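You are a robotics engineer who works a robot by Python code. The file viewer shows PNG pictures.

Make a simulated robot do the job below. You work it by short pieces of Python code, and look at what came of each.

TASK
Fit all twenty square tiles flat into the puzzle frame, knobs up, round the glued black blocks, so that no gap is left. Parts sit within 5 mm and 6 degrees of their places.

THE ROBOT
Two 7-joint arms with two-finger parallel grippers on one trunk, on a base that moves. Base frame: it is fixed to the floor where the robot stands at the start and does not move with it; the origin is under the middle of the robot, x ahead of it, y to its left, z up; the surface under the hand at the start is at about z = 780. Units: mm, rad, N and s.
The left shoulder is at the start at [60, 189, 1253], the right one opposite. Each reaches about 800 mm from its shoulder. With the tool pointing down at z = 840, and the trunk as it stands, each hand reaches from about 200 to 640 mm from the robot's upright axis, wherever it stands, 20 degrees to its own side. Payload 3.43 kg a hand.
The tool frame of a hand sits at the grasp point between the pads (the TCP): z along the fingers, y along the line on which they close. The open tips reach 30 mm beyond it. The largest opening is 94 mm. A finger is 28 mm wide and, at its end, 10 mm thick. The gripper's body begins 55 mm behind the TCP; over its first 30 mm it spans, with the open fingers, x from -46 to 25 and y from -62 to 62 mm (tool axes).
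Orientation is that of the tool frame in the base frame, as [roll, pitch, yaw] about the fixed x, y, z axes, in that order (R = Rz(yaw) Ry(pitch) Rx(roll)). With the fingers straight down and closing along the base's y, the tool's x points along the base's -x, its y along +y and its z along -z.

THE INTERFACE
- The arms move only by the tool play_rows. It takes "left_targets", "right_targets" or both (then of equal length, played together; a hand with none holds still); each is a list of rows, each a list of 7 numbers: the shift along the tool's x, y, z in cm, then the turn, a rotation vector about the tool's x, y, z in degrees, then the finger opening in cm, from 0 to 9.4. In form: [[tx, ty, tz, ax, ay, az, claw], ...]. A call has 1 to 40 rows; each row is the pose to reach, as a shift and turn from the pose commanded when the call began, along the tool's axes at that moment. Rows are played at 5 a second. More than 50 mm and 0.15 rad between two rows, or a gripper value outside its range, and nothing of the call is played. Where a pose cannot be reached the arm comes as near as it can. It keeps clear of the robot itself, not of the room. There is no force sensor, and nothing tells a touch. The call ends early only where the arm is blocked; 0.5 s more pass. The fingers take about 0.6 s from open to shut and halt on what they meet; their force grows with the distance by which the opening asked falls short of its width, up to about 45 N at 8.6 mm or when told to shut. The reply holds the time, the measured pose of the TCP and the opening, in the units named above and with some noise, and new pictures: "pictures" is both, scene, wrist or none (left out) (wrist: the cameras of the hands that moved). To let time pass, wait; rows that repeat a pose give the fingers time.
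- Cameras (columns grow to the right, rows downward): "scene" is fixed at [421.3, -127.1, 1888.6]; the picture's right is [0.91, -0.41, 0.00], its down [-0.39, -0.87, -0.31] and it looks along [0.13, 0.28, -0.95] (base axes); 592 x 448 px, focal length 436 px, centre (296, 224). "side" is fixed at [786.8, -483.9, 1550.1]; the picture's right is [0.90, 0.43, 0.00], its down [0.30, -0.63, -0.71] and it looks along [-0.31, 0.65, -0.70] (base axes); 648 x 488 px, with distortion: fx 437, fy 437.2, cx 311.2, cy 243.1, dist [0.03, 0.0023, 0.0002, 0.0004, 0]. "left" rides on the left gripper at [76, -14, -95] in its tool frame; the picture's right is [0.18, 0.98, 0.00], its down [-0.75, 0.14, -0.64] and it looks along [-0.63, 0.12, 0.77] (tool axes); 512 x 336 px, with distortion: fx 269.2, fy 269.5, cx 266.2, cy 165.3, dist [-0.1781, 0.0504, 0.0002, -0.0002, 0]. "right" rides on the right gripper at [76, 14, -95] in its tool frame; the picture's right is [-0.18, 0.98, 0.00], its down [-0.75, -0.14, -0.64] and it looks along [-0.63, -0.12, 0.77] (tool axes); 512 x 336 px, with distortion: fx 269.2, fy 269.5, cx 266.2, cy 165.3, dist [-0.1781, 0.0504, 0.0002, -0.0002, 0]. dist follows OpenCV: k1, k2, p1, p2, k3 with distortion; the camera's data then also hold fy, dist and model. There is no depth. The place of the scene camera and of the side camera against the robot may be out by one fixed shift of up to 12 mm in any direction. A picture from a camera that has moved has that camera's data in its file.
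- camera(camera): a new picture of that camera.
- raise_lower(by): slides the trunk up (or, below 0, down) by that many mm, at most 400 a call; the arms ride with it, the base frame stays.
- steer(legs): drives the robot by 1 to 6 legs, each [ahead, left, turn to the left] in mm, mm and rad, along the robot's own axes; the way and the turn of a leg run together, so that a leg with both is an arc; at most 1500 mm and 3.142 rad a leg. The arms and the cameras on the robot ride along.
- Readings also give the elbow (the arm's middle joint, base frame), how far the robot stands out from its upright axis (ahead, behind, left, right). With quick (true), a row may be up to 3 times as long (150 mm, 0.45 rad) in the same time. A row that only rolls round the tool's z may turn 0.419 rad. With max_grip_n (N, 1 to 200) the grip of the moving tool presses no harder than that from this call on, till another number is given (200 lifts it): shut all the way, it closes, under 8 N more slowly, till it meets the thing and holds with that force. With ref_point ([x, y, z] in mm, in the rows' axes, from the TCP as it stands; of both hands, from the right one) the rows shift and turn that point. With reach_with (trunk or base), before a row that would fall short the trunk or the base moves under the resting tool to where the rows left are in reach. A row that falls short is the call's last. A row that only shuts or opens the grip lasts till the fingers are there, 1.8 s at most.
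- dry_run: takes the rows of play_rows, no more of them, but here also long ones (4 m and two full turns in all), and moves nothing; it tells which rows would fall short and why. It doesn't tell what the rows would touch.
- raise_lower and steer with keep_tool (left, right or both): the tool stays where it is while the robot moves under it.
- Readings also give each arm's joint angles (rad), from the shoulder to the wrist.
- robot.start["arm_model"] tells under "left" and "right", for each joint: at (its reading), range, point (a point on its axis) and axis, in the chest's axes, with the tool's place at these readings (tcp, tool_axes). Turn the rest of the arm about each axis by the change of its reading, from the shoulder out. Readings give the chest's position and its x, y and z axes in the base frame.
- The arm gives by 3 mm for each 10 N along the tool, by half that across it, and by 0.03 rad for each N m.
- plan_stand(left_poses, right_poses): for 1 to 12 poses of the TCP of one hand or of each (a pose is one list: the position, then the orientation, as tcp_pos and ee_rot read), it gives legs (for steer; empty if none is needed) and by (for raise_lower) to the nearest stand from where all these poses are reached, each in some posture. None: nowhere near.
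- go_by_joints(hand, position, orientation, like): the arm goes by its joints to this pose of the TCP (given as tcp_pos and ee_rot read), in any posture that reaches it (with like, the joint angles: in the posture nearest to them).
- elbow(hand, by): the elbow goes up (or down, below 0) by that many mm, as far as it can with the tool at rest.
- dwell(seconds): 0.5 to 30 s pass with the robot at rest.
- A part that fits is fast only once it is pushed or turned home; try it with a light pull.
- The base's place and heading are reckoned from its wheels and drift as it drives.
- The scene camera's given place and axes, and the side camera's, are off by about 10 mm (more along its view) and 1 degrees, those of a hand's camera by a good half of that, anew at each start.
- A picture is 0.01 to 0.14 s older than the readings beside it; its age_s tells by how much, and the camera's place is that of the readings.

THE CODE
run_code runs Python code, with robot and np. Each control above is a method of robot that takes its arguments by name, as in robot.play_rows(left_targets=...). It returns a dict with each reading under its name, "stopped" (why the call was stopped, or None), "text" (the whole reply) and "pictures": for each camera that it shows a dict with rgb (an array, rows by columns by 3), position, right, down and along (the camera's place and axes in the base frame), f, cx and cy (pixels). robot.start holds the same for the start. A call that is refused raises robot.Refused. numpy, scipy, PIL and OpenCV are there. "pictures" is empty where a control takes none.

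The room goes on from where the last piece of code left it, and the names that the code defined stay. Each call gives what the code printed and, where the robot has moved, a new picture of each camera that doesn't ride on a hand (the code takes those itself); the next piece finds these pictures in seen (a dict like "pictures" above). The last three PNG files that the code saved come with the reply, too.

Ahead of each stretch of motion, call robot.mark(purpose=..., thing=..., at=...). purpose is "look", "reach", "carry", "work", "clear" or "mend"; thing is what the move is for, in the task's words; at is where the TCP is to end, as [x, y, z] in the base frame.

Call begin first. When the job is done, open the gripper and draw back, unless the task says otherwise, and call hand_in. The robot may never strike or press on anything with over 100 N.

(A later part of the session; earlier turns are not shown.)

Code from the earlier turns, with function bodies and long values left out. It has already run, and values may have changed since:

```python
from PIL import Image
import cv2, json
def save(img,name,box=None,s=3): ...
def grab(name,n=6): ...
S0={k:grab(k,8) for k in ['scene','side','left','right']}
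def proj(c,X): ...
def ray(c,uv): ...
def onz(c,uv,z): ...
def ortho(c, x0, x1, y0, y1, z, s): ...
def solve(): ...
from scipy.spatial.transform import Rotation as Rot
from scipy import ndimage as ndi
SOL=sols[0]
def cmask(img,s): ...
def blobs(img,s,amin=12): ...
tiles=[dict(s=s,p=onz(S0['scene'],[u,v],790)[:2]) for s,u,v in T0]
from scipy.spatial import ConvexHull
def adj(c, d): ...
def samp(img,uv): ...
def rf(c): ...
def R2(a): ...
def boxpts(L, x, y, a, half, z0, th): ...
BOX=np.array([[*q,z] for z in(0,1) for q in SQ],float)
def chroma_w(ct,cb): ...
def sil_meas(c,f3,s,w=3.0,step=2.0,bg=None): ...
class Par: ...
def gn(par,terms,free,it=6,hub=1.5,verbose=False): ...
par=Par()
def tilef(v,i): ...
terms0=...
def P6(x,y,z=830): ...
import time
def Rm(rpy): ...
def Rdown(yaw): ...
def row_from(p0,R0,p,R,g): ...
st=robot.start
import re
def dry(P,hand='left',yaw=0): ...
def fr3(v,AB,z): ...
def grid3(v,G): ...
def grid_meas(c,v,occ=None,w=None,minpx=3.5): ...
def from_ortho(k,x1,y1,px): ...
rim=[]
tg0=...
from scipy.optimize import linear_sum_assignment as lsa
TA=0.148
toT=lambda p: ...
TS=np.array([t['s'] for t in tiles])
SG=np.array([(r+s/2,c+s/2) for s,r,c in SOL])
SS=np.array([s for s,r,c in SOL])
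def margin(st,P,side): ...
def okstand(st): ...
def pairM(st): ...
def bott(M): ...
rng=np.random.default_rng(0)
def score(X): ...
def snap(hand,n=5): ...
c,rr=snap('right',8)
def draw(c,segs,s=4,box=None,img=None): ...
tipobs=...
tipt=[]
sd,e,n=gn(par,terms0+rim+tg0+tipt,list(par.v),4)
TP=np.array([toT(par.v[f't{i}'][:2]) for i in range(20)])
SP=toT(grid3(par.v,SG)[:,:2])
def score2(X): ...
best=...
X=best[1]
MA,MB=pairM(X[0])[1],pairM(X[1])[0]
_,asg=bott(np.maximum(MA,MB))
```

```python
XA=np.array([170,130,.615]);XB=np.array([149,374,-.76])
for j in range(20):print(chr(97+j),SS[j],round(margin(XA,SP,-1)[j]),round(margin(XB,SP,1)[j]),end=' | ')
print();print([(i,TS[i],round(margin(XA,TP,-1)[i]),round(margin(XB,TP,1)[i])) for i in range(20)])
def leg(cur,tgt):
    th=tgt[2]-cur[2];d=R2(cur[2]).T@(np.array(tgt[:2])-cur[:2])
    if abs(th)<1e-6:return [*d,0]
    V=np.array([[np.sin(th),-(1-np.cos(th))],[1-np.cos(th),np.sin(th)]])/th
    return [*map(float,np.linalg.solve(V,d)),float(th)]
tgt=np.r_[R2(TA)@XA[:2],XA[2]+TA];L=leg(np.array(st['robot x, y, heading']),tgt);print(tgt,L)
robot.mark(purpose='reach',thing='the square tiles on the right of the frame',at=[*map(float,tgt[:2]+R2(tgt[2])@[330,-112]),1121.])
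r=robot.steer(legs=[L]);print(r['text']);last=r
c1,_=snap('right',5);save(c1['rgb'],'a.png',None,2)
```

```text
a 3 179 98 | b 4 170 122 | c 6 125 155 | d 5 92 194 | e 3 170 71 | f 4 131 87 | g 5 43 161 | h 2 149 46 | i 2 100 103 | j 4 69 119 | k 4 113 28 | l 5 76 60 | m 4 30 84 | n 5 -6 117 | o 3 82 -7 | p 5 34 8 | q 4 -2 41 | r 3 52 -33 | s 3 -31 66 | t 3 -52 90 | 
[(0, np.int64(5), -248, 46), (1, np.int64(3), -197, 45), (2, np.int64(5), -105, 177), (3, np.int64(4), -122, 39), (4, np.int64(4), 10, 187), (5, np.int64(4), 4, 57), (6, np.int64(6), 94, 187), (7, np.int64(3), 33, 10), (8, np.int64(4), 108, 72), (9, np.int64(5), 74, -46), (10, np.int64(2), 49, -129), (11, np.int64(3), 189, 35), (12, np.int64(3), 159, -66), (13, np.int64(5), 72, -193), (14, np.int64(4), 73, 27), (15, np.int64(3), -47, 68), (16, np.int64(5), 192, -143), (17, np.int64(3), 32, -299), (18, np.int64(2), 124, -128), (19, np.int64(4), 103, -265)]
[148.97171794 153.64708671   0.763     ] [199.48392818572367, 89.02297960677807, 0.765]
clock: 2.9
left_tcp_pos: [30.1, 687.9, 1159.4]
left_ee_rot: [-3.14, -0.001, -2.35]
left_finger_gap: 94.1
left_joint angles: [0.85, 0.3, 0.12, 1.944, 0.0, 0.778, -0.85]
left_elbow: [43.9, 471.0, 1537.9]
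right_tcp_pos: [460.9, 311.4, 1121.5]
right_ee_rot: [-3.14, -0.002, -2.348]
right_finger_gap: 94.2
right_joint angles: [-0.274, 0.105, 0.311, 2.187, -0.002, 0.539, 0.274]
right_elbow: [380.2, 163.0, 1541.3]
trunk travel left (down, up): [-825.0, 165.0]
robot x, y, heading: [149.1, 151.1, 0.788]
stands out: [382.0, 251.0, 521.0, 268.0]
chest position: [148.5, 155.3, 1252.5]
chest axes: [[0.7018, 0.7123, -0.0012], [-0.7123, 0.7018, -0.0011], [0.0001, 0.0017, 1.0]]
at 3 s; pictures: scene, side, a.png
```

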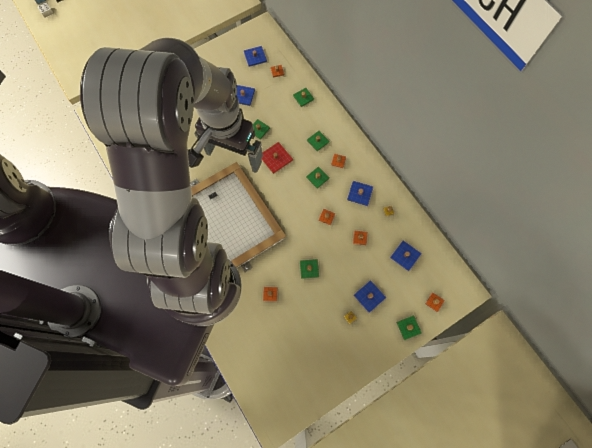

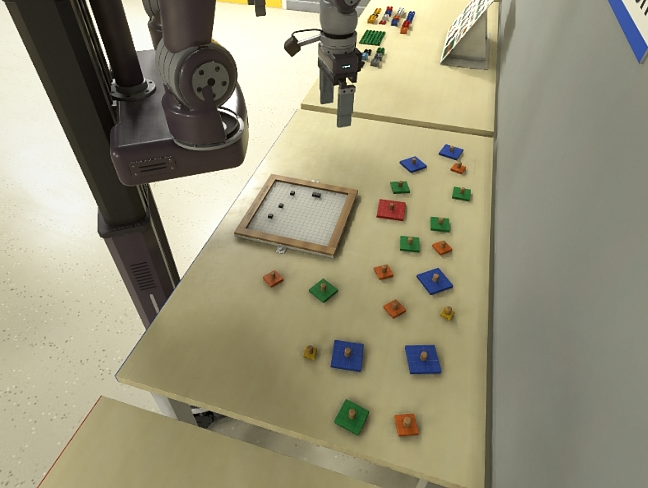

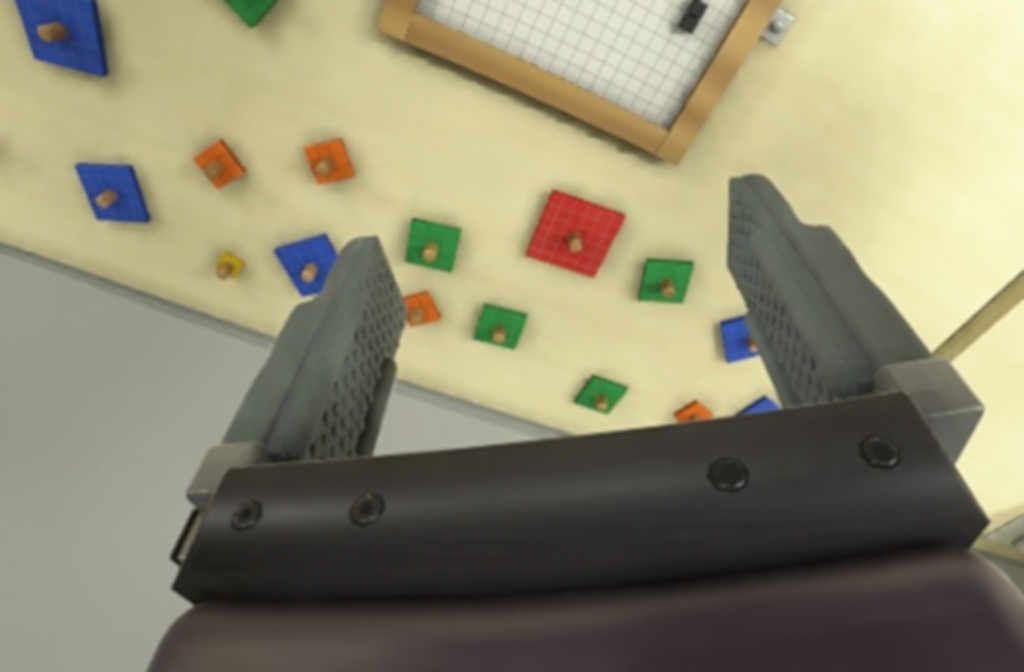

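```python
def mount(h):
    s=1 if h=='left' else -1;t=np.radians(40);a=np.radians(10.5)
    al=np.array([-np.sin(t)*np.cos(a),s*np.sin(t)*np.sin(a),np.cos(t)]);ri=np.array([s*np.sin(a),np.cos(a),0]);dn=np.cross(al,ri)
    return np.array([76,-14.*s,-95]),np.stack([ri,dn,al],1)
MT={h:mount(h) for h in('left','right')}
def rv(x): return cv2.Rodrigues(np.asarray(x,float))[0]
def camtool(v,h):
    p,R=MT[h];return p+R@v[h][:3],R@rv(v[h][3:])
C0=np.array([450.,250,820])
def toW(v,S,p,R):
    Q=rv(v[S][3:]);return C0+Q@(p-C0)+v[S][:3],Q@R
def fromW(v,S,p,R):
    Q=rv(v[S][3:]);return C0+Q.T@(p-C0-v[S][:3]),Q.T@R
def toolW(v,V):
    p,R=toW(v,V['S'],V['p'],V['R']);d=v[V['k']];return p+d[:3],rv(d[3:])@R
def camW(v,V):
    p,R=toolW(v,V);cp,cR=camtool(v,V['h']);o=dict(V['c']);o['position']=p+R@cp;o['right'],o['down'],o['along']=(R@cR).T;return o
def camT(v,V):
    cp,cR=camtool(v,V['h']);o=dict(V['c']);o['position']=cp;o['right'],o['down'],o['along']=cR.T;return o
def reading(r,h): return np.array(r[h+'_tcp_pos']),Rm(r[h+'_ee_rot'])
def campose(c,h):
    R=np.stack([c['right'],c['down'],c['along']],1)@MT[h][1].T;return c['position']-R@MT[h][0],R
VIEWS=[];cmd={};stand={}
def addview(h,c,p,R,S,sig=(.8,.003)):
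    k=f'v{len(VIEWS)}';par.add(k,np.zeros(6),[sig[0]]*3+[sig[1]]*3);V=dict(k=k,h=h,c=c,p=p.copy(),R=R.copy(),S=S,terms=[]);VIEWS.append(V);return V
def vk(V): return [V['k'],V['S'],V['h']]
def tile_term(V,i,key=None,w=3,step=3,sig=.5):
    key=key or f't{i}';s=tiles[i]['s']
    def f(v): 
        x,y,a=v[key];return lambda L:boxpts(L,x,y,a,(s*12-v['gap'][0])/2,v['zt'][0],v['th'][0])
    M=sil_meas(camW(par.v,V),f(par.v),s,w=w,step=step)
    if M is None: return None
    return (vk(V)+[key,'zt','th','gap'],lambda v:((proj(camW(v,V),f(v)(M['L']))-M['m'])*M['n']).sum(1)/sig),M
def grid_term(V,sig=.5):
    M=grid_meas(camW(par.v,V),par.v)
    if M is None: return None
    return (vk(V)+['fr','zf'],lambda v:((proj(camW(v,V),grid3(v,M['G']))-M['m'])*M['n']).sum(1)/sig),M
def blob_terms(V,ids,rad=25):
    c=camW(par.v,V);T=[]
    for i in ids:
        X=np.r_[par.v[f't{i}'][:2],par.v['zt'][0]+5];B=blobs(c['rgb'],tiles[i]['s']);uv=proj(c,X)
        if not B or (X-c['position'])@c['along']<50: continue
        b=min(B,key=lambda b:np.linalg.norm(b[0]-uv))
        if np.linalg.norm(b[0]-uv)>rad: continue
        q=onz(c,b[2],X[2])[:,:2].astype(np.float32);(cx,cy),(w,h),a=cv2.minAreaRect(q)
        if min(w,h)<tiles[i]['s']*12-5 or max(w,h)>tiles[i]['s']*12+10: continue
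        T.append((vk(V)+[f't{i}'],lambda v,i=i,m=proj(c,[cx,cy,X[2]]):(proj(camW(v,V),np.r_[v[f't{i}'][:2],v['zt'][0]+5])-m)/1.))
    return T
par.v['pitch'][0]=12.;par.pr['pitch']=(np.array([12.]),np.array([.001]))
par.add('S0',np.zeros(6),[.01]*3+[1e-5]*3)
for h in('right','left'):
    (p,R),(p2,R2_)=reading(st,h),campose(S0[h],h);print(h,(p2-p).round(2),Rot.from_matrix(R2_@R.T).as_rotvec().round(4))
    addview(h,S0[h],(p+p2)/2,R,'S0',(1,.002))
(p,R),(p2,R2_)=reading(last,'right'),campose(c1,'right');print((p2-p).round(2),Rot.from_matrix(R2_@R.T).as_rotvec().round(4))
cmd['right']=((p+p2)/2,R);cmd['left']=reading(last,'left');stand['right']='SA'
par.add('SA',np.zeros(6),[15,15,1,.002,.002,.04])
V=addview('right',c1,*cmd['right'],'SA')
T=blob_terms(V,range(20));print(len(T),gn(par,T,['SA'],8,hub=10),par.v['SA'])
tipt=[([h,'fw'],lambda v,h=h,sx=sx,sy=sy,m=np.array(px)/4-.5+[80,60]:(proj(camT(v,dict(h=h,c=S0[h])),[sx*v['fw'][0],sy*47.05,30])-m)/1.2) for h in tipobs for (sx,sy),px in tipobs[h]]
fixedT=[t for t in terms0+rim+tg0 if t[0][0] in('scene','side')]
def meas_view(V,ids,w=3,grid=True):
    V['terms']=[];V['pts']=[]
    for i in ids:
        o=tile_term(V,i,w=w)
        if o: V['terms'].append(o[0]);V['pts'].append(o[1]['m'])
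    o=grid_term(V) if grid else None
    if o: V['terms'].append(o[0]);V['pts'].append(o[1]['m'])
def allterms(): return fixedT+tipt+[t for V in VIEWS for t in V['terms']]
def show(keys=None):
    for k in keys or par.v:
        if not re.match(r't\d',k):print(k,np.array2string(par.v[k],precision=4,suppress_small=True),np.array2string(sd[k],precision=3,suppress_small=True) if k in sd else '')
t=time.time()
for rnd in range(2):
    for V in VIEWS: meas_view(V,range(20),w=2.5)
    sd,e,n=gn(par,allterms(),list(par.v),3);print(e,n)
print(time.time()-t);show()
```

```text
right [ 2.42  0.72 -0.34] [ 0.0037  0.0005 -0.0028]
left [-0.11 -0.64  0.49] [-0.0007 -0.0008 -0.0005]
[-0.3   1.   -1.27] [-0.0018  0.0009 -0.0007]
13 ({'SA': array([0.78232228, 1.09992829, 0.78502112, 0.00188271, 0.00187631,
       0.00301079])}, np.float64(0.6007234393082899), 26) [ 6.71058589e+00 -7.56178998e+00  1.77959318e+00  1.57908113e-04
 -1.81420820e-03 -3.56516723e-02]
0.44676184478238723 3222
0.4678558028336989 3223
3.1043291091918945
scene [  0.5374   0.2709 -12.4267   0.01    -0.005    0.0027] [2.34  1.733 1.205 0.001 0.002 0.002]
side [ 4.9771  5.264  -3.8806 -0.009  -0.0018 -0.0004] [2.337 1.318 1.313 0.001 0.002 0.002]
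left [-1.8926 -3.0908 -1.4733  0.0033 -0.0043 -0.0005] [0.512 0.52  0.926 0.002 0.003 0.003]
right [-4.3559  1.5305  0.0029  0.0024 -0.0103 -0.0032] [0.495 0.507 0.909 0.002 0.002 0.002]
zt [778.3271] [1.013]
th [3.9583] [0.179]
pitch [12.] [0.001]
gap [1.3342] [0.099]
fr [380.3531 299.9508   0.1462] [0.978 0.817 0.003]
zf [783.7703] [0.976]
zr [789.5178] [1.172]
hin [108.4181] [0.385]
hout [129.9596] [0.409]
fw [12.8562] [0.309]
S0 [-0.  0. -0.  0.  0. -0.] [0.01 0.01 0.01 0.   0.   0.  ]
v0 [ 0.0291  0.0974 -0.1561  0.0001  0.0006 -0.    ] [0.929 0.808 0.784 0.002 0.002 0.002]
v1 [-0.1253  0.0003 -0.0087 -0.0001  0.0001 -0.0001] [0.94  0.809 0.851 0.002 0.002 0.002]
SA [ 5.2551 -9.8983  0.2425  0.0001 -0.0006 -0.0321] [1.41  1.33  0.796 0.002 0.002 0.004]
v2 [ 0.0149 -0.0282  0.1552 -0.0001 -0.0013 -0.0002] [0.799 0.799 0.7   0.002 0.002 0.003]
at 3 s; pictures: none, as the robot has not moved
```

```python
def rounded(P,rad):
    P=[np.array(p,float) for p in P];out=[P[0]]
    for i in range(1,len(P)-1):
        a,b,c=P[i-1],P[i],P[i+1];la,lc=np.linalg.norm(b-a),np.linalg.norm(c-b)
        if la<1e-6 or lc<1e-6: continue
        r=rad[i-1] if np.ndim(rad) else rad
        ra,rc=(r if np.ndim(r) else (r,r))
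        s=b+(a-b)/la*min(ra,la*(1 if i==1 else .5));e=b+(c-b)/lc*min(rc,lc*(1 if i==len(P)-2 else .5))
        for t in np.linspace(0,1,15): out.append((1-t)**2*s+2*t*(1-t)*b+t*t*e)
    out.append(P[-1]);return np.array(out)
def steps(Ln,v0,v1,vmax,acc,nmin=1):
    n=nmin
    while True:
        k=np.arange(n);v=np.minimum(vmax,np.minimum(v0+acc*k,v1+acc*k[::-1]))
        if v.sum()>=Ln: return np.cumsum(v)/v.sum()
        n+=1
LOG=[];grip={'left':94.,'right':94.}
def cmdW(h): return toW(par.v,stand[h],*cmd[h])
def yawof(R): return np.arctan2(-R[1,0],-R[0,0])
def plan(h,pts,R1,rad=25,v0=14,v1=10,vmax=46,acc=14,rwin=(0.05,.95)):
    pw,Rw=cmdW(h);C=rounded([pw]+list(pts),rad);s=np.r_[0,np.cumsum(np.linalg.norm(np.diff(C,axis=0),axis=1))];Ln=max(s[-1],1e-6)
    dr=Rot.from_matrix(Rw.T@R1).as_rotvec();nmin=1
    while True:
        u=steps(Ln,v0,v1,vmax,acc,nmin);w=np.clip((u-rwin[0])/(rwin[1]-rwin[0]),0,1)
        if np.linalg.norm(dr)*np.diff(np.r_[0,w]).max()<.14: break
        nmin=len(u)+1
    return [(np.array([np.interp(x*Ln,s,C[:,k]) for k in range(3)]),Rw@rv(dr*ww)) for x,ww in zip(u,w)]
def play(h,poses,grips,check=True,**kw):
    global last
    p0,R0=cmd[h];O=[fromW(par.v,stand[h],p,R) for p,R in poses]
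    if np.ndim(grips)==0: grips=[grips]*len(O)
    rows=[[float(x) for x in row_from(p0,R0,p,R,g)] for (p,R),g in zip(O,grips)]
    if check:
        tx=robot.dry_run(**{h+'_targets':rows})['text']
        if 'every row is in reach' not in tx: raise RuntimeError(tx)
    r=robot.play_rows(**{h+'_targets':rows},**kw);last=r;cmd[h]=O[-1];grip[h]=grips[-1]
    p,R=reading(r,h);e=np.r_[p-O[-1][0],Rot.from_matrix(R@O[-1][1].T).as_rotvec()*1000];LOG.append((h,O[-1],e,r))
    print(f"t={r['clock']} n={len(rows)} err",e.round(1),'gap',r[h+'_finger_gap'],'chest z',r['chest position'][2],r['stopped'] or '')
    if r['stopped']: print(r['text']);raise RuntimeError('stopped')
    return r
def mark(purpose,thing,h,pw): robot.mark(purpose=purpose,thing=thing,at=[float(x) for x in fromW(par.v,stand[h],np.array(pw,float),np.eye(3))[0]])
def look(h,n=4):
    c,_=snap(h,n);V=addview(h,c,*cmd[h],stand[h]);V['grip']=last[h+'_finger_gap']
    p2,R2_=campose(c,h);V['read']=[reading(last,h),(p2,R2_)]
    return V
def boxsegs(f,col):
    B=f(BOX);return [(B[[0,1,2,3,0]],col),(B[[4,5,6,7,4]],col)]
def near_yaw(a,ref): return ref+(a-ref+np.pi/4)%(np.pi/2)-np.pi/4
h='right';x,y,a=par.v['t6'];yw=near_yaw(a,par.v['fr'][2])
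tp=[x,y,par.v['zt'][0]+30+75]
mark('reach','the red square tile',h,[x,y,par.v['zt'][0]+42])
play(h,plan(h,[[x,y,tp[2]+60],tp],Rdown(yw),rad=60),30)
V=look(h);print(last['text'])
Image.fromarray(draw(camW(par.v,V),sum([boxsegs(tilef(par.v,i),(255,255,255)) for i in range(20)],[]),3)).save('a.png')
```

```text
t=5.8 n=10 err [ 1.7 -2.1  0.2  1.4  0.8 -0.3] gap 29.6 chest z 1252.6 
clock: 5.8
left_tcp_pos: [30.1, 687.5, 1159.6]
left_ee_rot: [-3.14, -0.001, -2.35]
left_finger_gap: 94.1
left_joint angles: [0.852, 0.298, 0.12, 1.948, 0.0, 0.777, -0.852]
left_elbow: [44.4, 470.4, 1534.6]
right_tcp_pos: [588.7, 431.2, 883.2]
right_ee_rot: [3.14, -0.001, -2.883]
right_finger_gap: 29.6
right_joint angles: [-0.155, 1.087, 0.311, 1.302, 0.003, 0.438, 0.686]
right_elbow: [501.3, 310.3, 1319.6]
right joints allow a turn about the tool's z of: [2.269, -3.665]
trunk travel left (down, up): [-825.0, 165.0]
robot x, y, heading: [149.1, 151.0, 0.788]
stands out: [554.0, 251.0, 520.0, 263.0]
chest position: [149.4, 156.7, 1252.6]
chest axes: [[0.7019, 0.7123, -0.0017], [-0.7123, 0.7019, -0.0009], [0.0005, 0.0019, 1.0]]
at 6 s; pictures: scene, side, a.png
```

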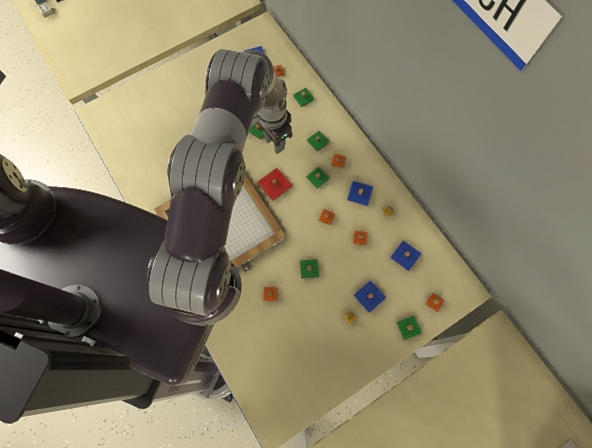

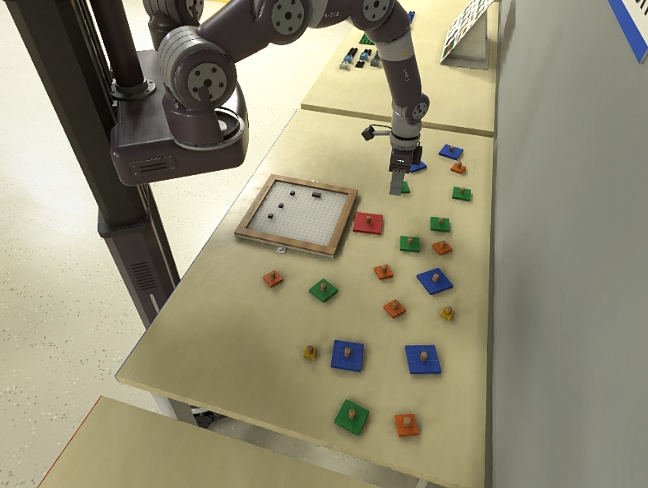

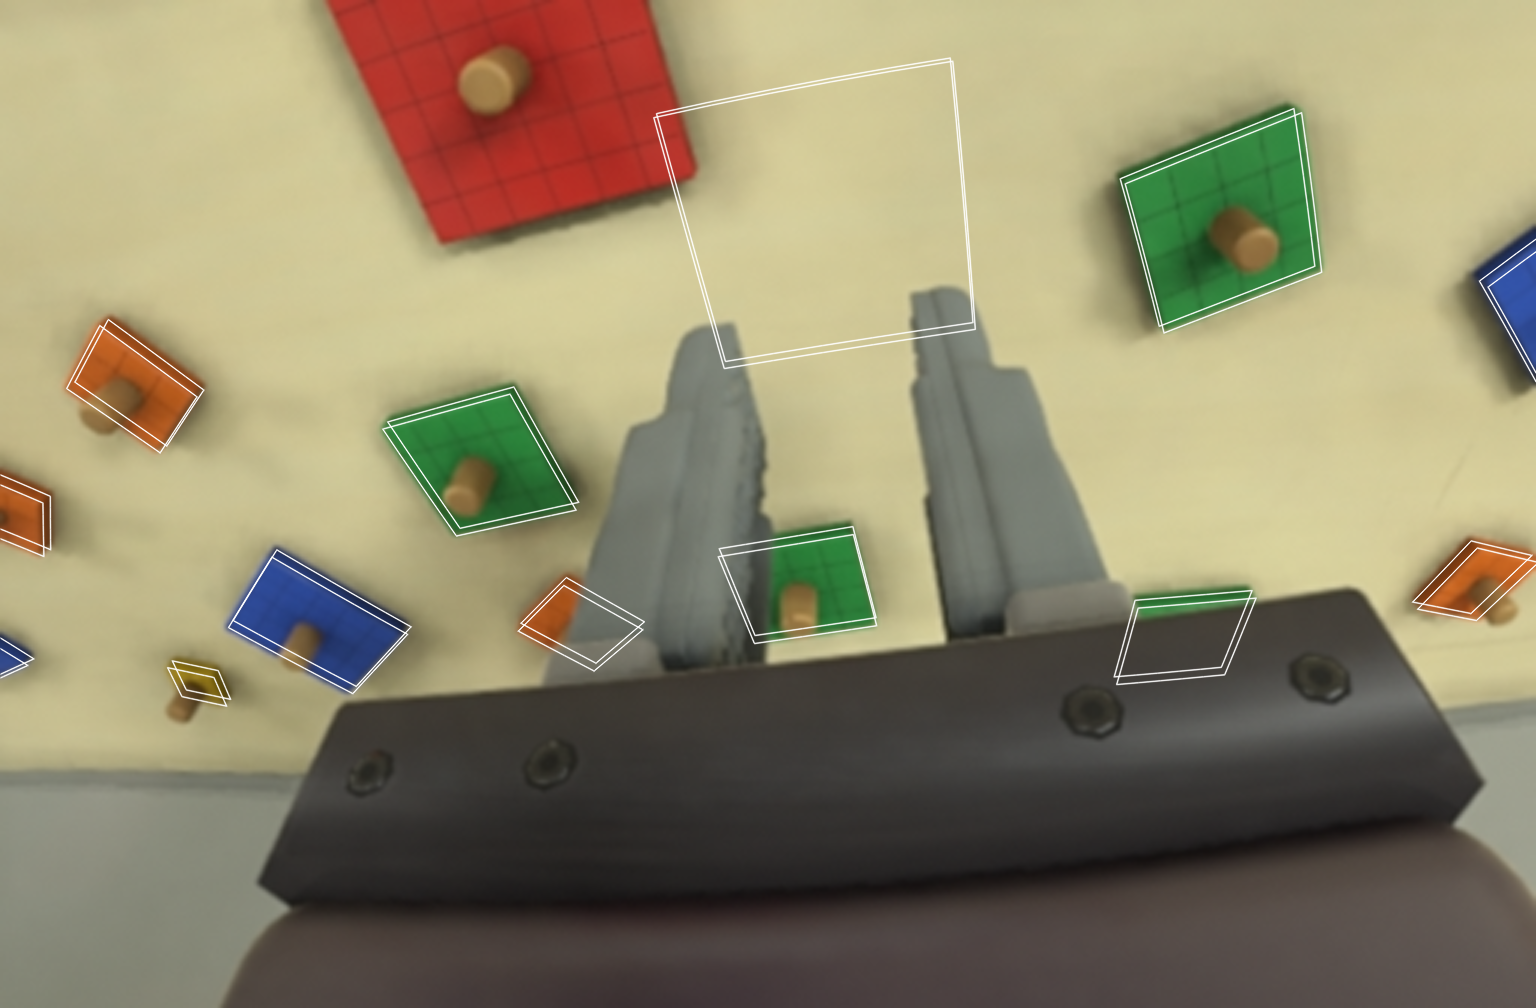

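```python
s1=grab('side',4);s2=grab('scene',4)
d1=np.clip(np.abs(s1['rf']-S0['side']['rf'])*3,0,255).astype(np.uint8);d2=np.clip(np.abs(s2['rf']-S0['scene']['rf'])*3,0,255).astype(np.uint8)
save(np.hstack([d1[100:448,200:520],d2[10:358,140:480]]),'b.png',None,2)
for k,c in(('side',s1),('scene',s2)):
    c=adj(c,par.v[k])
    for b in blobs(c['rgb'],6,60): print(k,cv2.minAreaRect(onz(c,b[2],784)[:,:2].astype(np.float32)))
c=adj(s2,par.v['scene']);b=max(blobs(c['rgb'],6,60),key=lambda b:b[1]);(cx,cy),_,a=cv2.minAreaRect(onz(c,b[2],784)[:,:2].astype(np.float32))
# keep the old place as its own unknown for the old pictures
tiles.append(dict(s=6));par.add('t20',[cx,cy,near_yaw(np.radians(a),.2)],[100,100,1])
V=VIEWS[-1];ids=[i for i in range(21) if i!=6]
for w in(6,3,2.5):
    meas_view(V,ids,w=w);sd,e,n=gn(par,allterms(),list(par.v),2);print(e,n)
show();print(par.v['t20'],par.v['t6'])
Image.fromarray(draw(camW(par.v,V),sum([boxsegs(tilef(par.v,i),(255,255,255)) for i in ids],[])+[(p,(255,0,255)) for p in V['pts']],3)).save('a.png')
```

```text
side ((562.6369018554688, 336.8826904296875), (68.38743591308594, 69.81752014160156), 15.102392196655273)
scene ((561.5721435546875, 342.9763488769531), (66.91079711914062, 66.38756561279297), 14.77685260772705)
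0.4949335873194688 3606
0.48935779134090285 3611
0.491153557781418 3610
scene [  1.2801  -0.8833 -12.3575   0.009   -0.0057   0.0028] [2.219 1.683 1.166 0.001 0.002 0.002]
side [ 5.5833  5.4613 -3.644  -0.0087 -0.0024 -0.    ] [2.265 1.26  1.236 0.001 0.002 0.002]
left [-1.8349 -3.1438 -1.3815  0.0033 -0.0046 -0.0007] [0.507 0.519 0.921 0.002 0.002 0.003]
right [-4.3618  1.7878  0.015   0.0038 -0.0101 -0.0034] [0.468 0.475 0.881 0.002 0.002 0.002]
zt [777.6888] [0.974]
th [5.2077] [0.137]
pitch [11.9998] [0.001]
gap [1.6123] [0.083]
fr [380.1866 299.9876   0.1462] [0.967 0.814 0.002]
zf [783.8901] [0.949]
zr [789.6184] [1.147]
hin [108.4091] [0.385]
hout [129.951] [0.409]
fw [12.8501] [0.309]
S0 [-0.  0. -0. -0.  0. -0.] [0.01 0.01 0.01 0.   0.   0.  ]
v0 [ 0.1175  0.0355 -0.0151 -0.0001  0.0002 -0.0003] [0.922 0.807 0.771 0.002 0.002 0.002]
v1 [-0.233   0.0515 -0.1701 -0.0001  0.0001 -0.0001] [0.932 0.807 0.844 0.002 0.002 0.002]
SA [ 5.8335 -9.5318  0.266   0.0001 -0.0007 -0.0328] [1.241 1.146 0.763 0.002 0.002 0.003]
v2 [-0.3896 -0.0284  0.1929 -0.0005 -0.0012  0.0002] [0.653 0.654 0.563 0.002 0.002 0.002]
v3 [ 0.4062  0.0013 -0.0227  0.0005  0.0008  0.0003] [0.653 0.654 0.578 0.002 0.002 0.002]
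[5.61993809e+02 3.42951219e+02 2.65035988e-01] [5.97807840e+02 4.18816432e+02 2.26862965e-01]
at 6 s; pictures: b.png, a.png
```

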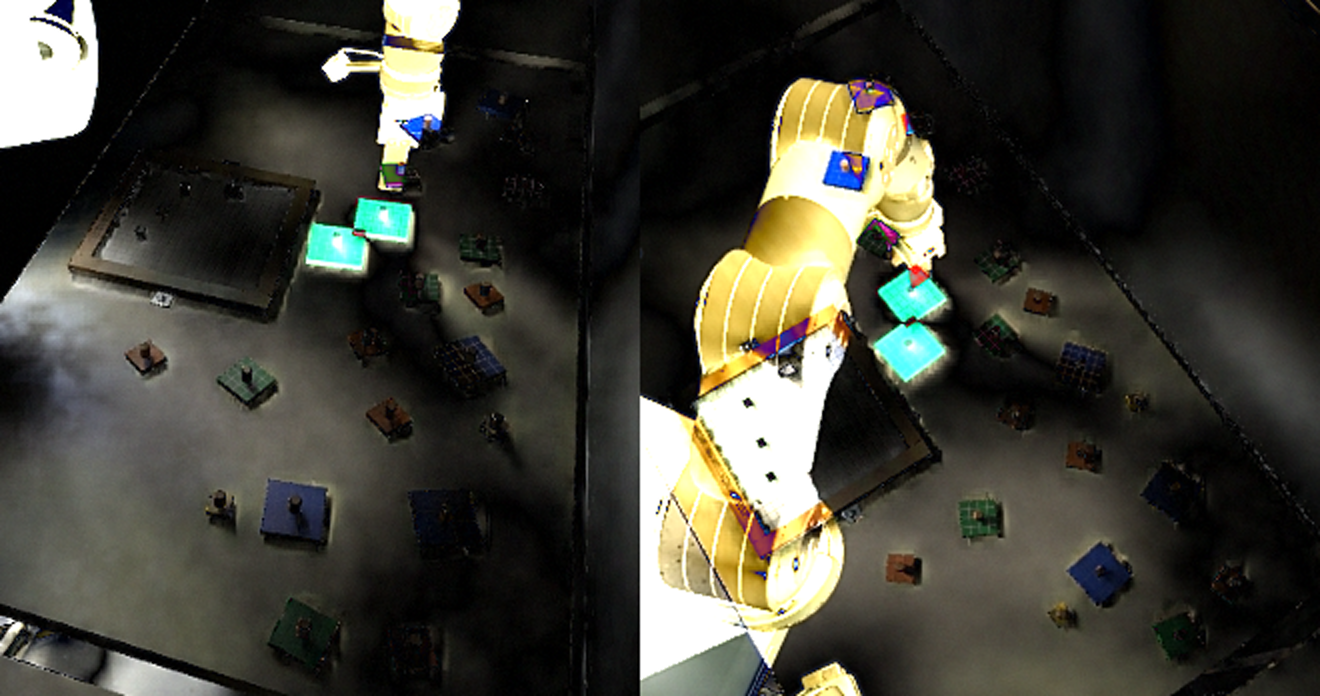

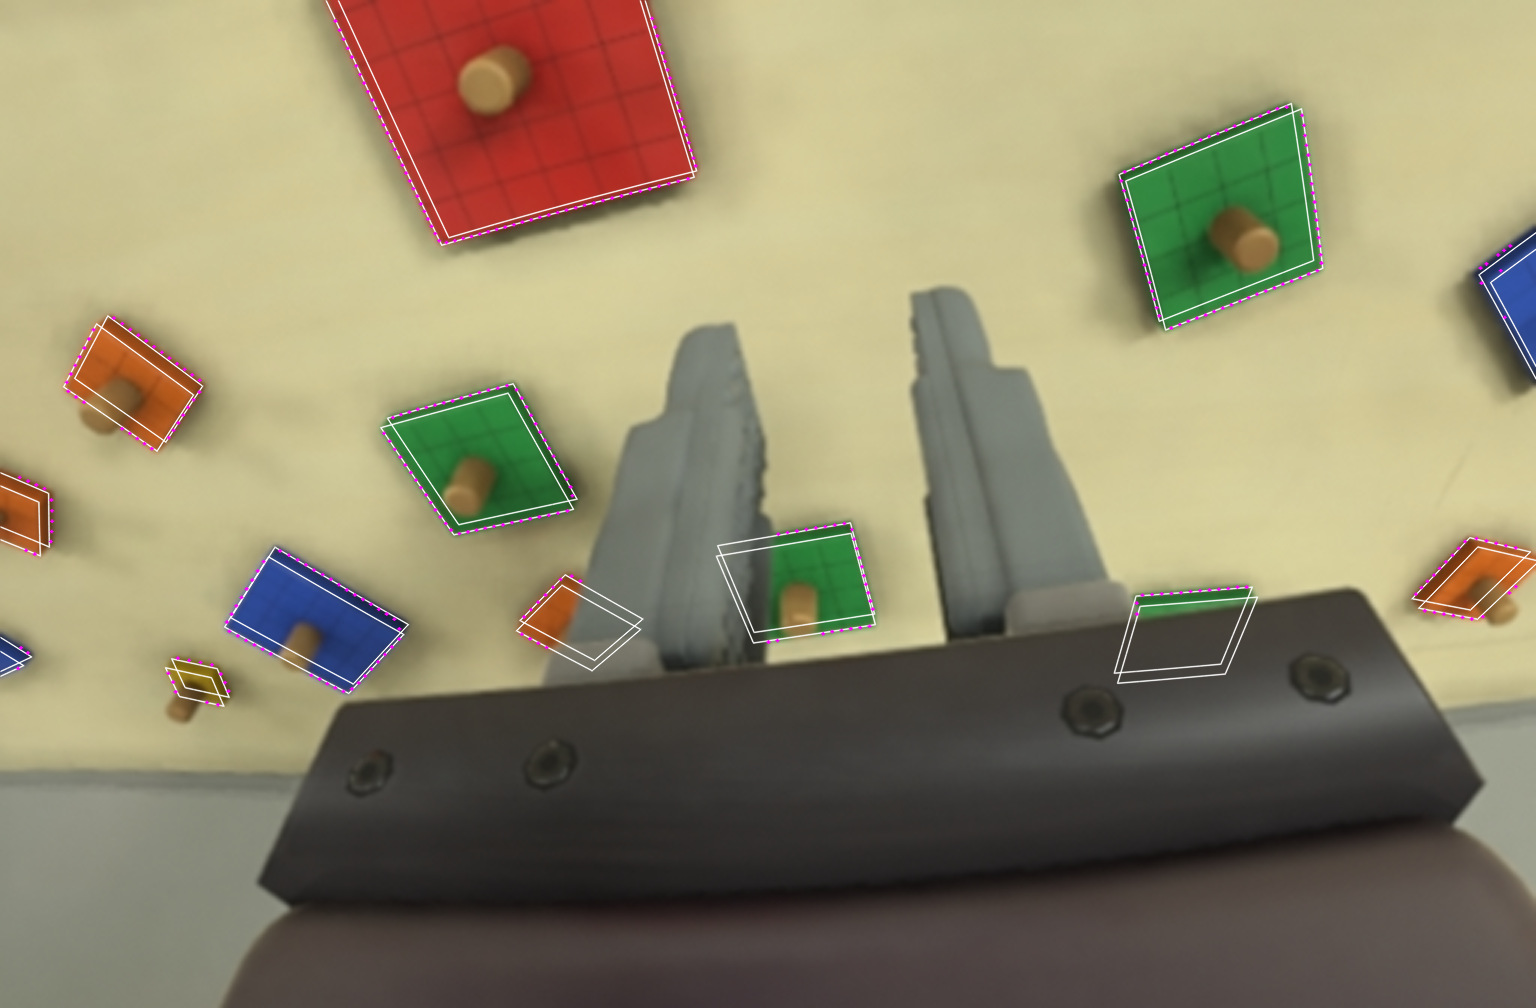

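```python
def top_meas(c,g3,s,minpx=6):
    """dark lines on a tile's top; g3 maps (n,2) cell coords about the centre to 3D"""
    img=rf(c);H,W=img.shape[:2];G=[];T=[]
    for i in range(1,s):
        for j in range(s):
            for o in(.33,.67):
                G.append((i-s/2,j+o-s/2));T.append((0,1));G.append((j+o-s/2,i-s/2));T.append((1,0))
    G=np.array(G,float);T=np.array(T,float);X=g3(G);rr=X-c['position'];dz=rr@c['along']
    k=(dz>20)&(np.hypot(rr@c['right'],rr@c['down'])<1.45*dz)&(np.linalg.norm(G,axis=1)>.62);G=G[k];T=T[k]
    if len(G)<2: return None
    p=proj(c,g3(G));tg=proj(c,g3(G+.01*T))-p;tl=np.linalg.norm(tg,axis=1)*100;tg/=np.linalg.norm(tg,axis=1)[:,None]
    n=np.c_[tg[:,1],-tg[:,0]];sp=np.abs(((proj(c,g3(G+.01*T[:,::-1]))-p)*n).sum(1))*100
    k=(sp>minpx)&(p[:,0]>6)&(p[:,0]<W-7)&(p[:,1]>6)&(p[:,1]<H-7)
    G,T,p,tg,tl,n,sp=[a[k] for a in(G,T,p,tg,tl,n,sp)]
    if len(G)<2: return None
    ts=np.linspace(-.3,.3,37)
    prof=np.mean([samp(img,p[:,None]+ts[None,:,None]*(n*sp[:,None])[:,None]+k*(tg*tl[:,None])[:,None]) for k in(-.14,-.07,0,.07,.14)],0)
    cm=cmask(np.clip(prof,0,255).astype(np.uint8),s).all(1)
    g=prof@np.array([.3,.55,.15]);gs=ndi.gaussian_filter1d(g,1.5,axis=1);d2=ndi.gaussian_filter1d(g,3.,axis=1,order=2,mode='nearest')
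    i0=8+np.argmax(d2[:,8:-8],1);ar=np.arange(len(G))
    y0,y1,y2=d2[ar,i0-1],d2[ar,i0],d2[ar,i0+1];fr=.5*(y0-y2)/(y0-2*y1+y2-1e-9)
    a_,b_=gs[ar,np.maximum(i0-8,0)],gs[ar,np.minimum(i0+8,36)];dep=np.minimum(a_,b_)-gs[ar,i0]
    ok=cm&(i0>8)&(i0<28)&(dep>1.2)&(np.abs(a_-b_)<1.2*dep+1)
    off=(ts[i0]+fr/60)*sp
    if ok.sum()<2: return None
    return dict(G=G[ok],n=n[ok],m=(p+off[:,None]*n)[ok])
par.add('zk',784,10)
def top_term(V,i,sig=.3):
    key=f't{i}';s=tiles[i]['s']
    def g(v): 
        x,y,a=v[key];return lambda G:np.c_[(G*12)@R2(a).T+[x,y],np.full(len(G),v['zt'][0]+v['th'][0])]
    M=top_meas(camW(par.v,V),g(par.v),s)
    if M is None: return None
    return (vk(V)+[key,'zt','th'],lambda v:((proj(camW(v,V),g(v)(M['G']))-M['m'])*M['n']).sum(1)/sig),M
def meas_view(V,ids,w=3,grid=True):
    V['terms']=[];V['pts']=[]
    for i in ids:
        for o in(tile_term(V,i,w=w),top_term(V,i)):
            if o: V['terms'].append(o[0]);V['pts'].append(o[1]['m'])
    o=grid_term(V) if grid else None
    if o: V['terms'].append(o[0]);V['pts'].append(o[1]['m'])
del par.v['zk']
V=VIEWS[-1]
# thickness and size from the close picture alone
meas_view(V,[20,4,8,5,2,11,9],w=2.5)
import copy
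pv=copy.deepcopy(par);print(gn(pv,V['terms'],['th','gap']+[f't{i}' for i in [20,4,8,5,2,11,9]],5)[1:],pv.v['th'],pv.v['gap'])
c=camW(pv.v,V);segs=[(p,(255,0,255)) for p in V['pts']]
an=np.linspace(0,2*np.pi,25)
for i in [20,4,8,5,2,11,9,10,1]:
    x,y,_=pv.v[f't{i}'];z=pv.v['zt'][0]+pv.v['th'][0]
    for dz in(0,18): segs.append((np.c_[x+6*np.cos(an),y+6*np.sin(an),np.full(25,z+dz)],(255,255,255)))
Image.fromarray(draw(c,segs,6,(0,0,256,250))).save('a.png');Image.fromarray(draw(c,segs,6,(240,20,512,230))).save('b.png')
```

```text
(np.float64(0.556596356238471), 465) [6.91452337] [2.33690729]
at 6 s; pictures: a.png, b.png
```

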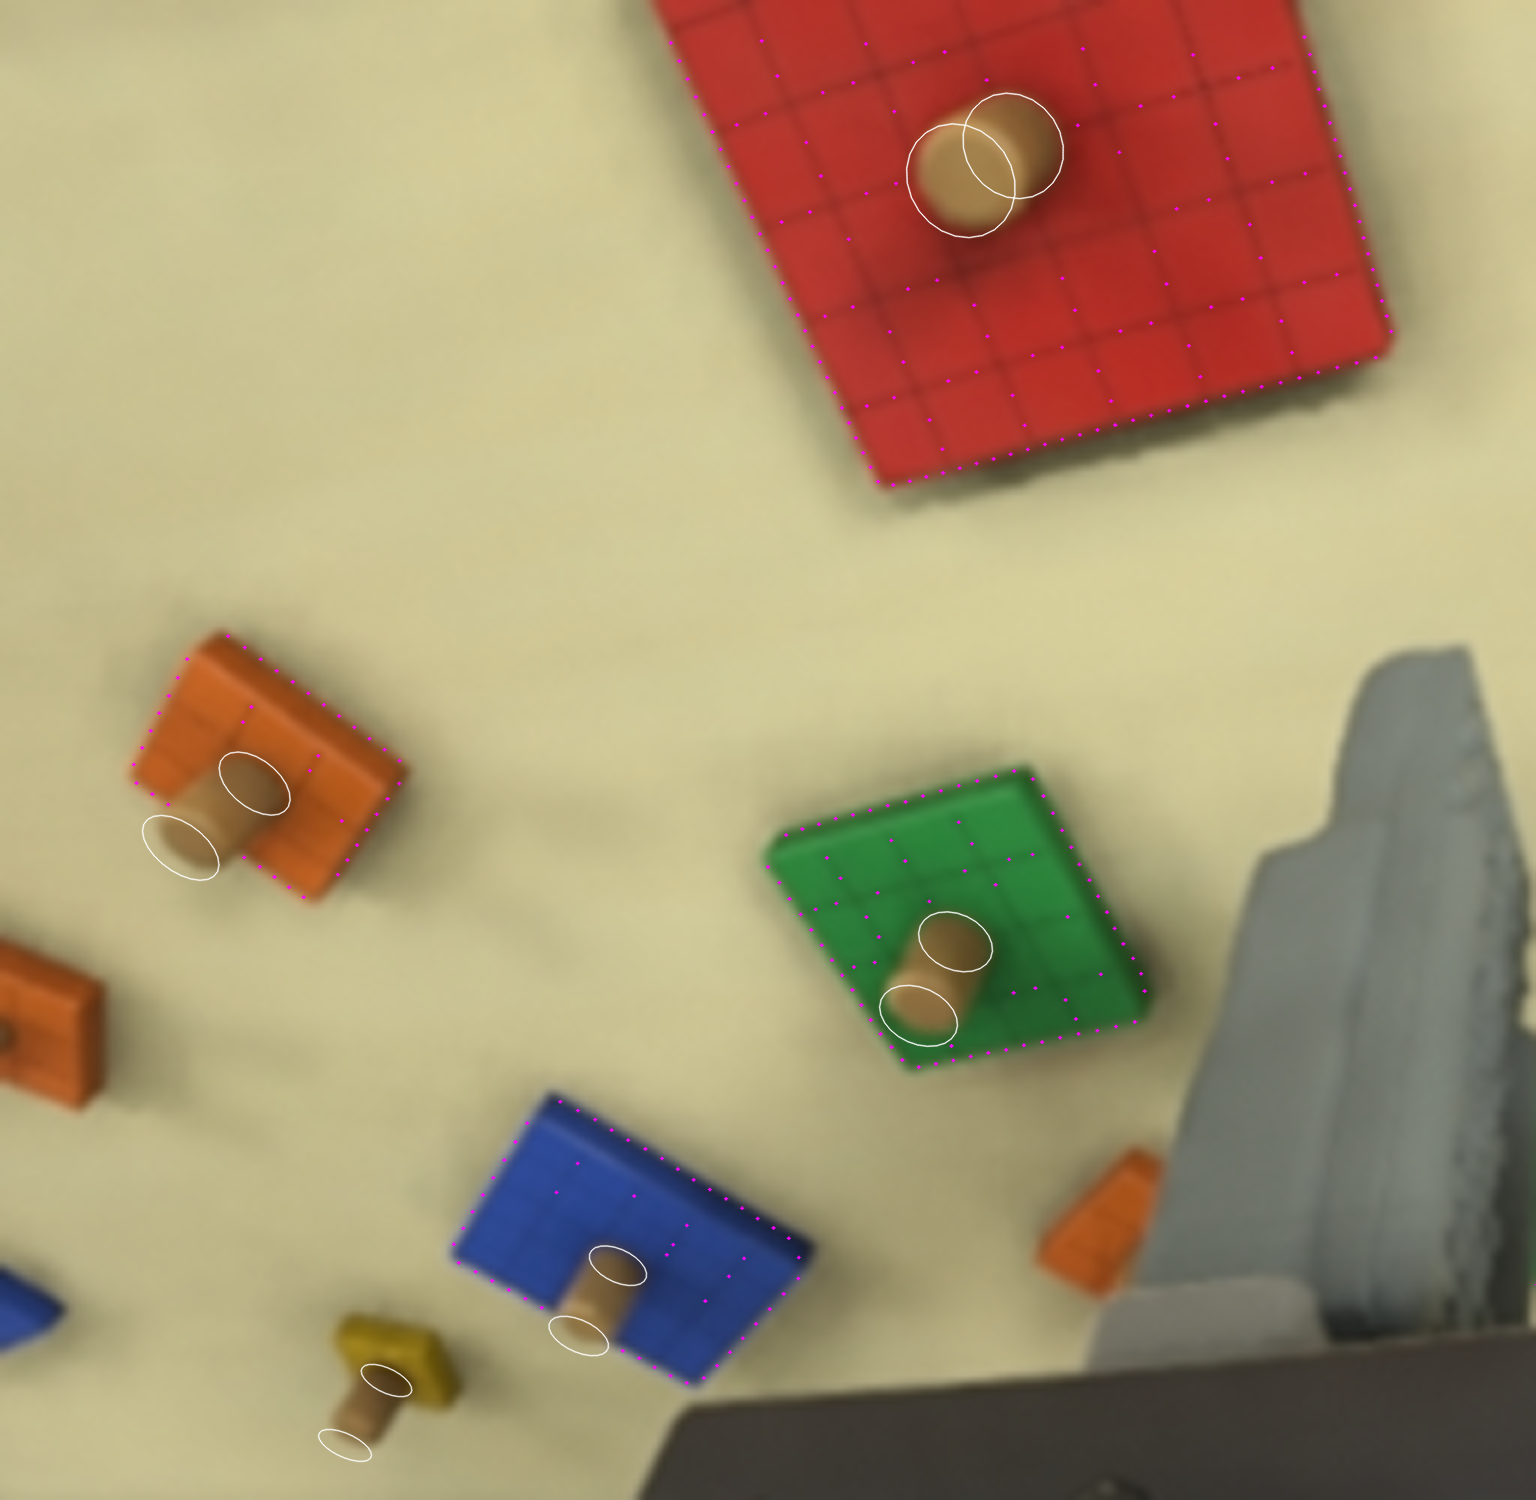

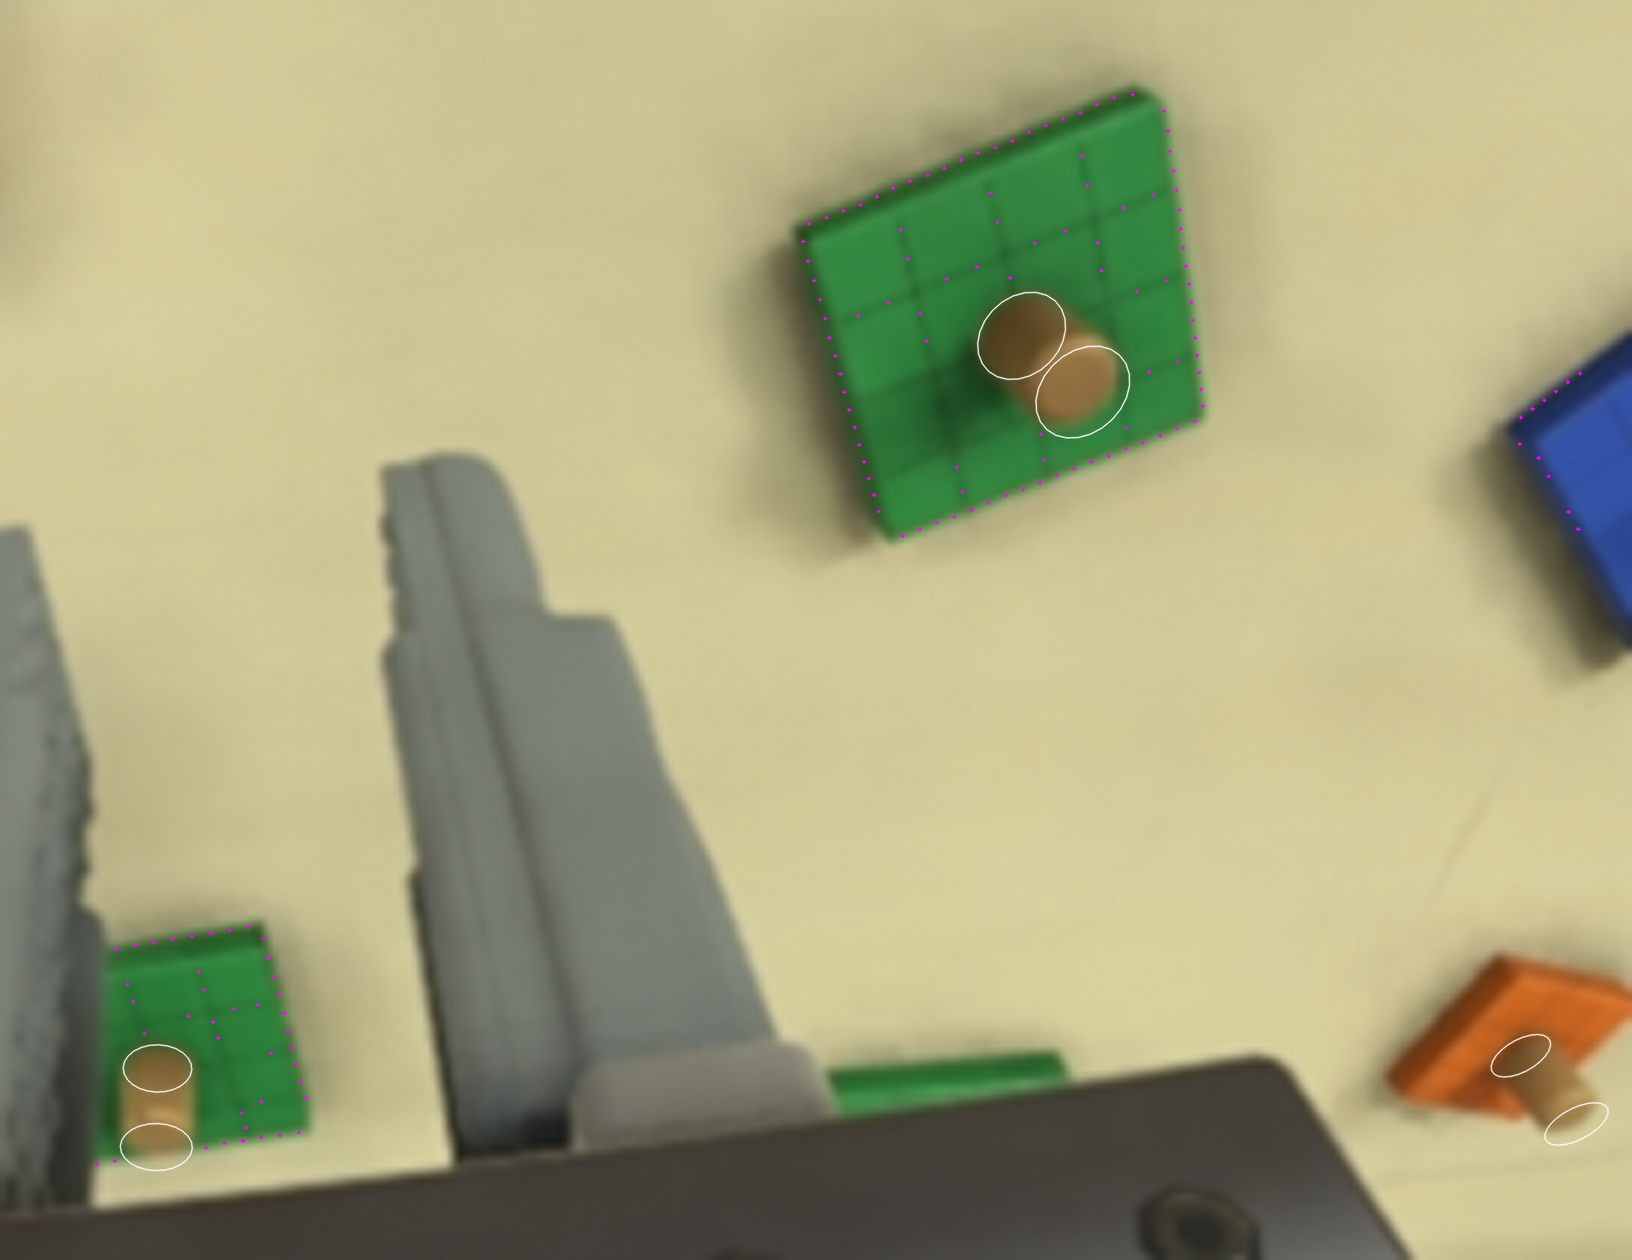

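```python
def sil_meas(c,f3,s,w=3.0,step=2.0,anybg=False):
    img=rf(c);H,W=img.shape[:2];V=f3(BOX);rr=(V-c['position'])
    if (rr@c['along']).min()<20 or (np.hypot(rr@c['right'],rr@c['down'])/(rr@c['along'])).max()>1.6: return None
    uv=proj(c,V);hv=ConvexHull(uv).vertices;cen=uv.mean(0);Ls=[];Ts=[]
    for i,j in zip(hv,np.roll(hv,-1)):
        ln=np.linalg.norm(uv[i]-uv[j])
        if ln<8 or (BOX[i,:2]==BOX[j,:2]).all(): continue
        mg=min(4,ln/4);n=int((ln-2*mg)/step)+1;t=np.linspace(mg/ln,1-mg/ln,n)
        Ls.append(BOX[i]+t[:,None]*(BOX[j]-BOX[i]));Ts.append(np.tile(BOX[j]-BOX[i],(n,1)))
    if not Ls: return None
    L=np.vstack(Ls);T=np.vstack(Ts);p=proj(c,f3(L));tg=proj(c,f3(L+1e-3*T))-p;tg/=np.linalg.norm(tg,axis=1)[:,None]
    n=np.c_[tg[:,1],-tg[:,0]];n*=np.sign(((p-cen)*n).sum(1))[:,None]
    ts=np.arange(-w-3,w+3.01,.25)
    prof=np.mean([samp(img,p[:,None]+ts[None,:,None]*n[:,None]+k*tg[:,None]) for k in(-.7,0,.7)],0)
    ok=[];off=[];cm=cmask(np.clip(prof,0,255).astype(np.uint8),s)
    for k in range(len(p)):
        pr=prof[k];good=4+w<p[k,0]<W-5-w and 4+w<p[k,1]<H-5-w and cm[k].sum()>=4 and not cm[k][-3:].any();t0=0
        if good:
            cb=pr[-3:].mean(0);ct=pr[cm[k]].mean(0);r_,g_,b_=cb
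            good=cb.mean()>70 and r_>=g_*.97 and r_<g_*1.16 and b_<g_*(1.0 if anybg else .92) and b_>g_*.5
        if good:
            d=ct-cb;f=pr@(d/np.linalg.norm(d));g=-np.gradient(ndi.gaussian_filter1d(f,2));i0=12+np.argmax(g[12:-12])
            lo=f[i0+8];hi=f[i0-8];mid=(lo+hi)/2
            cr=[i for i in range(i0-5,i0+5) if f[i]>=mid>f[i+1]]
            good=len(cr)>0 and hi-lo>25 and 12<i0<len(f)-13 and cm[k][i0-12:i0].any()
            if good: i=cr[0];t0=ts[i]+.25*(f[i]-mid)/(f[i]-f[i+1])
        ok.append(good);off.append(t0)
    ok=np.array(ok);off=np.array(off)
    if ok.sum()<3: return None
    return dict(L=L[ok],n=n[ok],m=(p+off[:,None]*n)[ok])
for k in('scene','side','left','right'): par.add('eb'+k,0,.5)
def tile_term(V,i,w=3,step=3,sig=.5):
    key=f't{i}';s=tiles[i]['s'];eb='eb'+V['h']
    def f(v): 
        x,y,a=v[key];return lambda L:boxpts(L,x,y,a,(s*12-v['gap'][0])/2,v['zt'][0],v['th'][0])
    M=sil_meas(camW(par.v,V),f(par.v),s,w=w,step=step)
    if M is None: return None
    return (vk(V)+[key,'zt','th','gap',eb],lambda v:(((proj(camW(v,V),f(v)(M['L']))-M['m'])*M['n']).sum(1)+v[eb][0])/sig),M
par.v['th'][0]=7.5
fixedT=[t for t in rim+tg0 if t[0][0] in('scene','side')]
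for k in('scene','side'):
    for i in range(20):
        M=sil_meas(adj(S0[k],par.v[k]),tilef(par.v,i),tiles[i]['s'],w=1.5,step=2)
        if M: fixedT.append(([k,f't{i}','zt','th','gap','eb'+k],lambda v,k=k,i=i,M=M:(((proj(adj(S0[k],v[k]),tilef(v,i)(M['L']))-M['m'])*M['n']).sum(1)+v['eb'+k][0])/.8))
for V in VIEWS[:3]: meas_view(V,range(20),w=2)
meas_view(VIEWS[3],ids,w=2.5)
sd,e,n=gn(par,allterms(),list(par.v),3);show(['zt','th','gap','right','ebright','ebleft','zf','zr'])
x,y,a=par.v['t20'];yw=near_yaw(a,par.v['fr'][2]);z=par.v['zt'][0]+65
mark('reach','the red square tile',h,[x,y,z-24])
play(h,plan(h,[[x,y,z+25],[x,y,z]],Rdown(yw),rad=[(50,22)]),30)
V=look(h)
for w in(6,2.5):
    meas_view(V,ids,w=w);sd,e,n=gn(par,allterms(),list(par.v),2);print(e,n)
show();print(par.v['t20'],toolW(par.v,V)[0])
Image.fromarray(draw(camW(par.v,V),sum([boxsegs(tilef(par.v,i),(255,255,255)) for i in ids],[])+[(p,(255,0,255)) for p in V['pts']],3)).save('a.png')
```

```text
zt [775.3523] [0.989]
th [7.7706] [0.139]
gap [1.4361] [0.148]
right [-4.2781  1.5691 -0.0814  0.0023 -0.0105 -0.004 ] [0.473 0.485 0.883 0.002 0.002 0.002]
ebright [-0.0931] [0.054]
ebleft [-0.1677] [0.047]
zf [784.4244] [0.952]
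zr [790.0363] [1.191]
t=7.4 n=5 err [ 1.8 -2.3  1.7 -1.7 -1.1  2.2] gap 29.6 chest z 1252.6 
0.33810429951679266 3170
0.34604514338757153 3239
scene [  4.2111  -1.1037 -11.471    0.0084  -0.0086   0.0041] [3.14  2.293 1.275 0.002 0.003 0.002]
side [ 3.2447  7.0103 -1.6981 -0.0071 -0.0011 -0.0002] [2.522 1.816 1.429 0.002 0.002 0.002]
left [-1.6375 -3.1922 -1.2817  0.0033 -0.006   0.0001] [0.512 0.531 0.919 0.002 0.003 0.003]
right [-3.9303  2.0161 -0.3137  0.0051 -0.0125 -0.0048] [0.464 0.47  0.879 0.002 0.002 0.002]
zt [775.4435] [0.969]
th [7.5217] [0.111]
pitch [11.9999] [0.001]
gap [1.2363] [0.12]
fr [379.7261 299.7011   0.145 ] [0.994 0.825 0.002]
zf [784.4322] [0.942]
zr [790.] [1.178]
hin [108.3077] [0.384]
hout [129.8599] [0.411]
fw [12.8738] [0.31]
S0 [-0.  0.  0. -0. -0. -0.] [0.01 0.01 0.01 0.   0.   0.  ]
v0 [ 0.1014  0.1882  0.5064  0.0012 -0.0004 -0.0001] [0.923 0.82  0.786 0.002 0.002 0.002]
v1 [-0.2246 -0.0779 -0.3167 -0.0001  0.0001 -0.0003] [0.932 0.82  0.848 0.002 0.002 0.002]
SA [ 5.7794 -9.078  -0.0755 -0.0011  0.0001 -0.0344] [1.188 1.097 0.76  0.001 0.002 0.003]
v2 [-0.4913 -0.4194  0.4946  0.0016 -0.0003  0.0007] [0.622 0.622 0.513 0.002 0.002 0.002]
v3 [-0.5045 -1.7966 -1.0744  0.0051 -0.0048  0.0018] [0.53  0.519 0.485 0.002 0.002 0.002]
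ebscene [-0.009] [0.048]
ebside [0.1477] [0.05]
ebleft [-0.1766] [0.045]
ebright [-0.1452] [0.05]
v4 [ 1.0123  2.1902  0.5314 -0.0104  0.0064 -0.0024] [0.519 0.51  0.47  0.002 0.002 0.002]
[5.61011970e+02 3.41854883e+02 2.56958494e-01] [563.06249629 345.54264819 840.83535376]
at 7 s; pictures: scene, side, a.png
```

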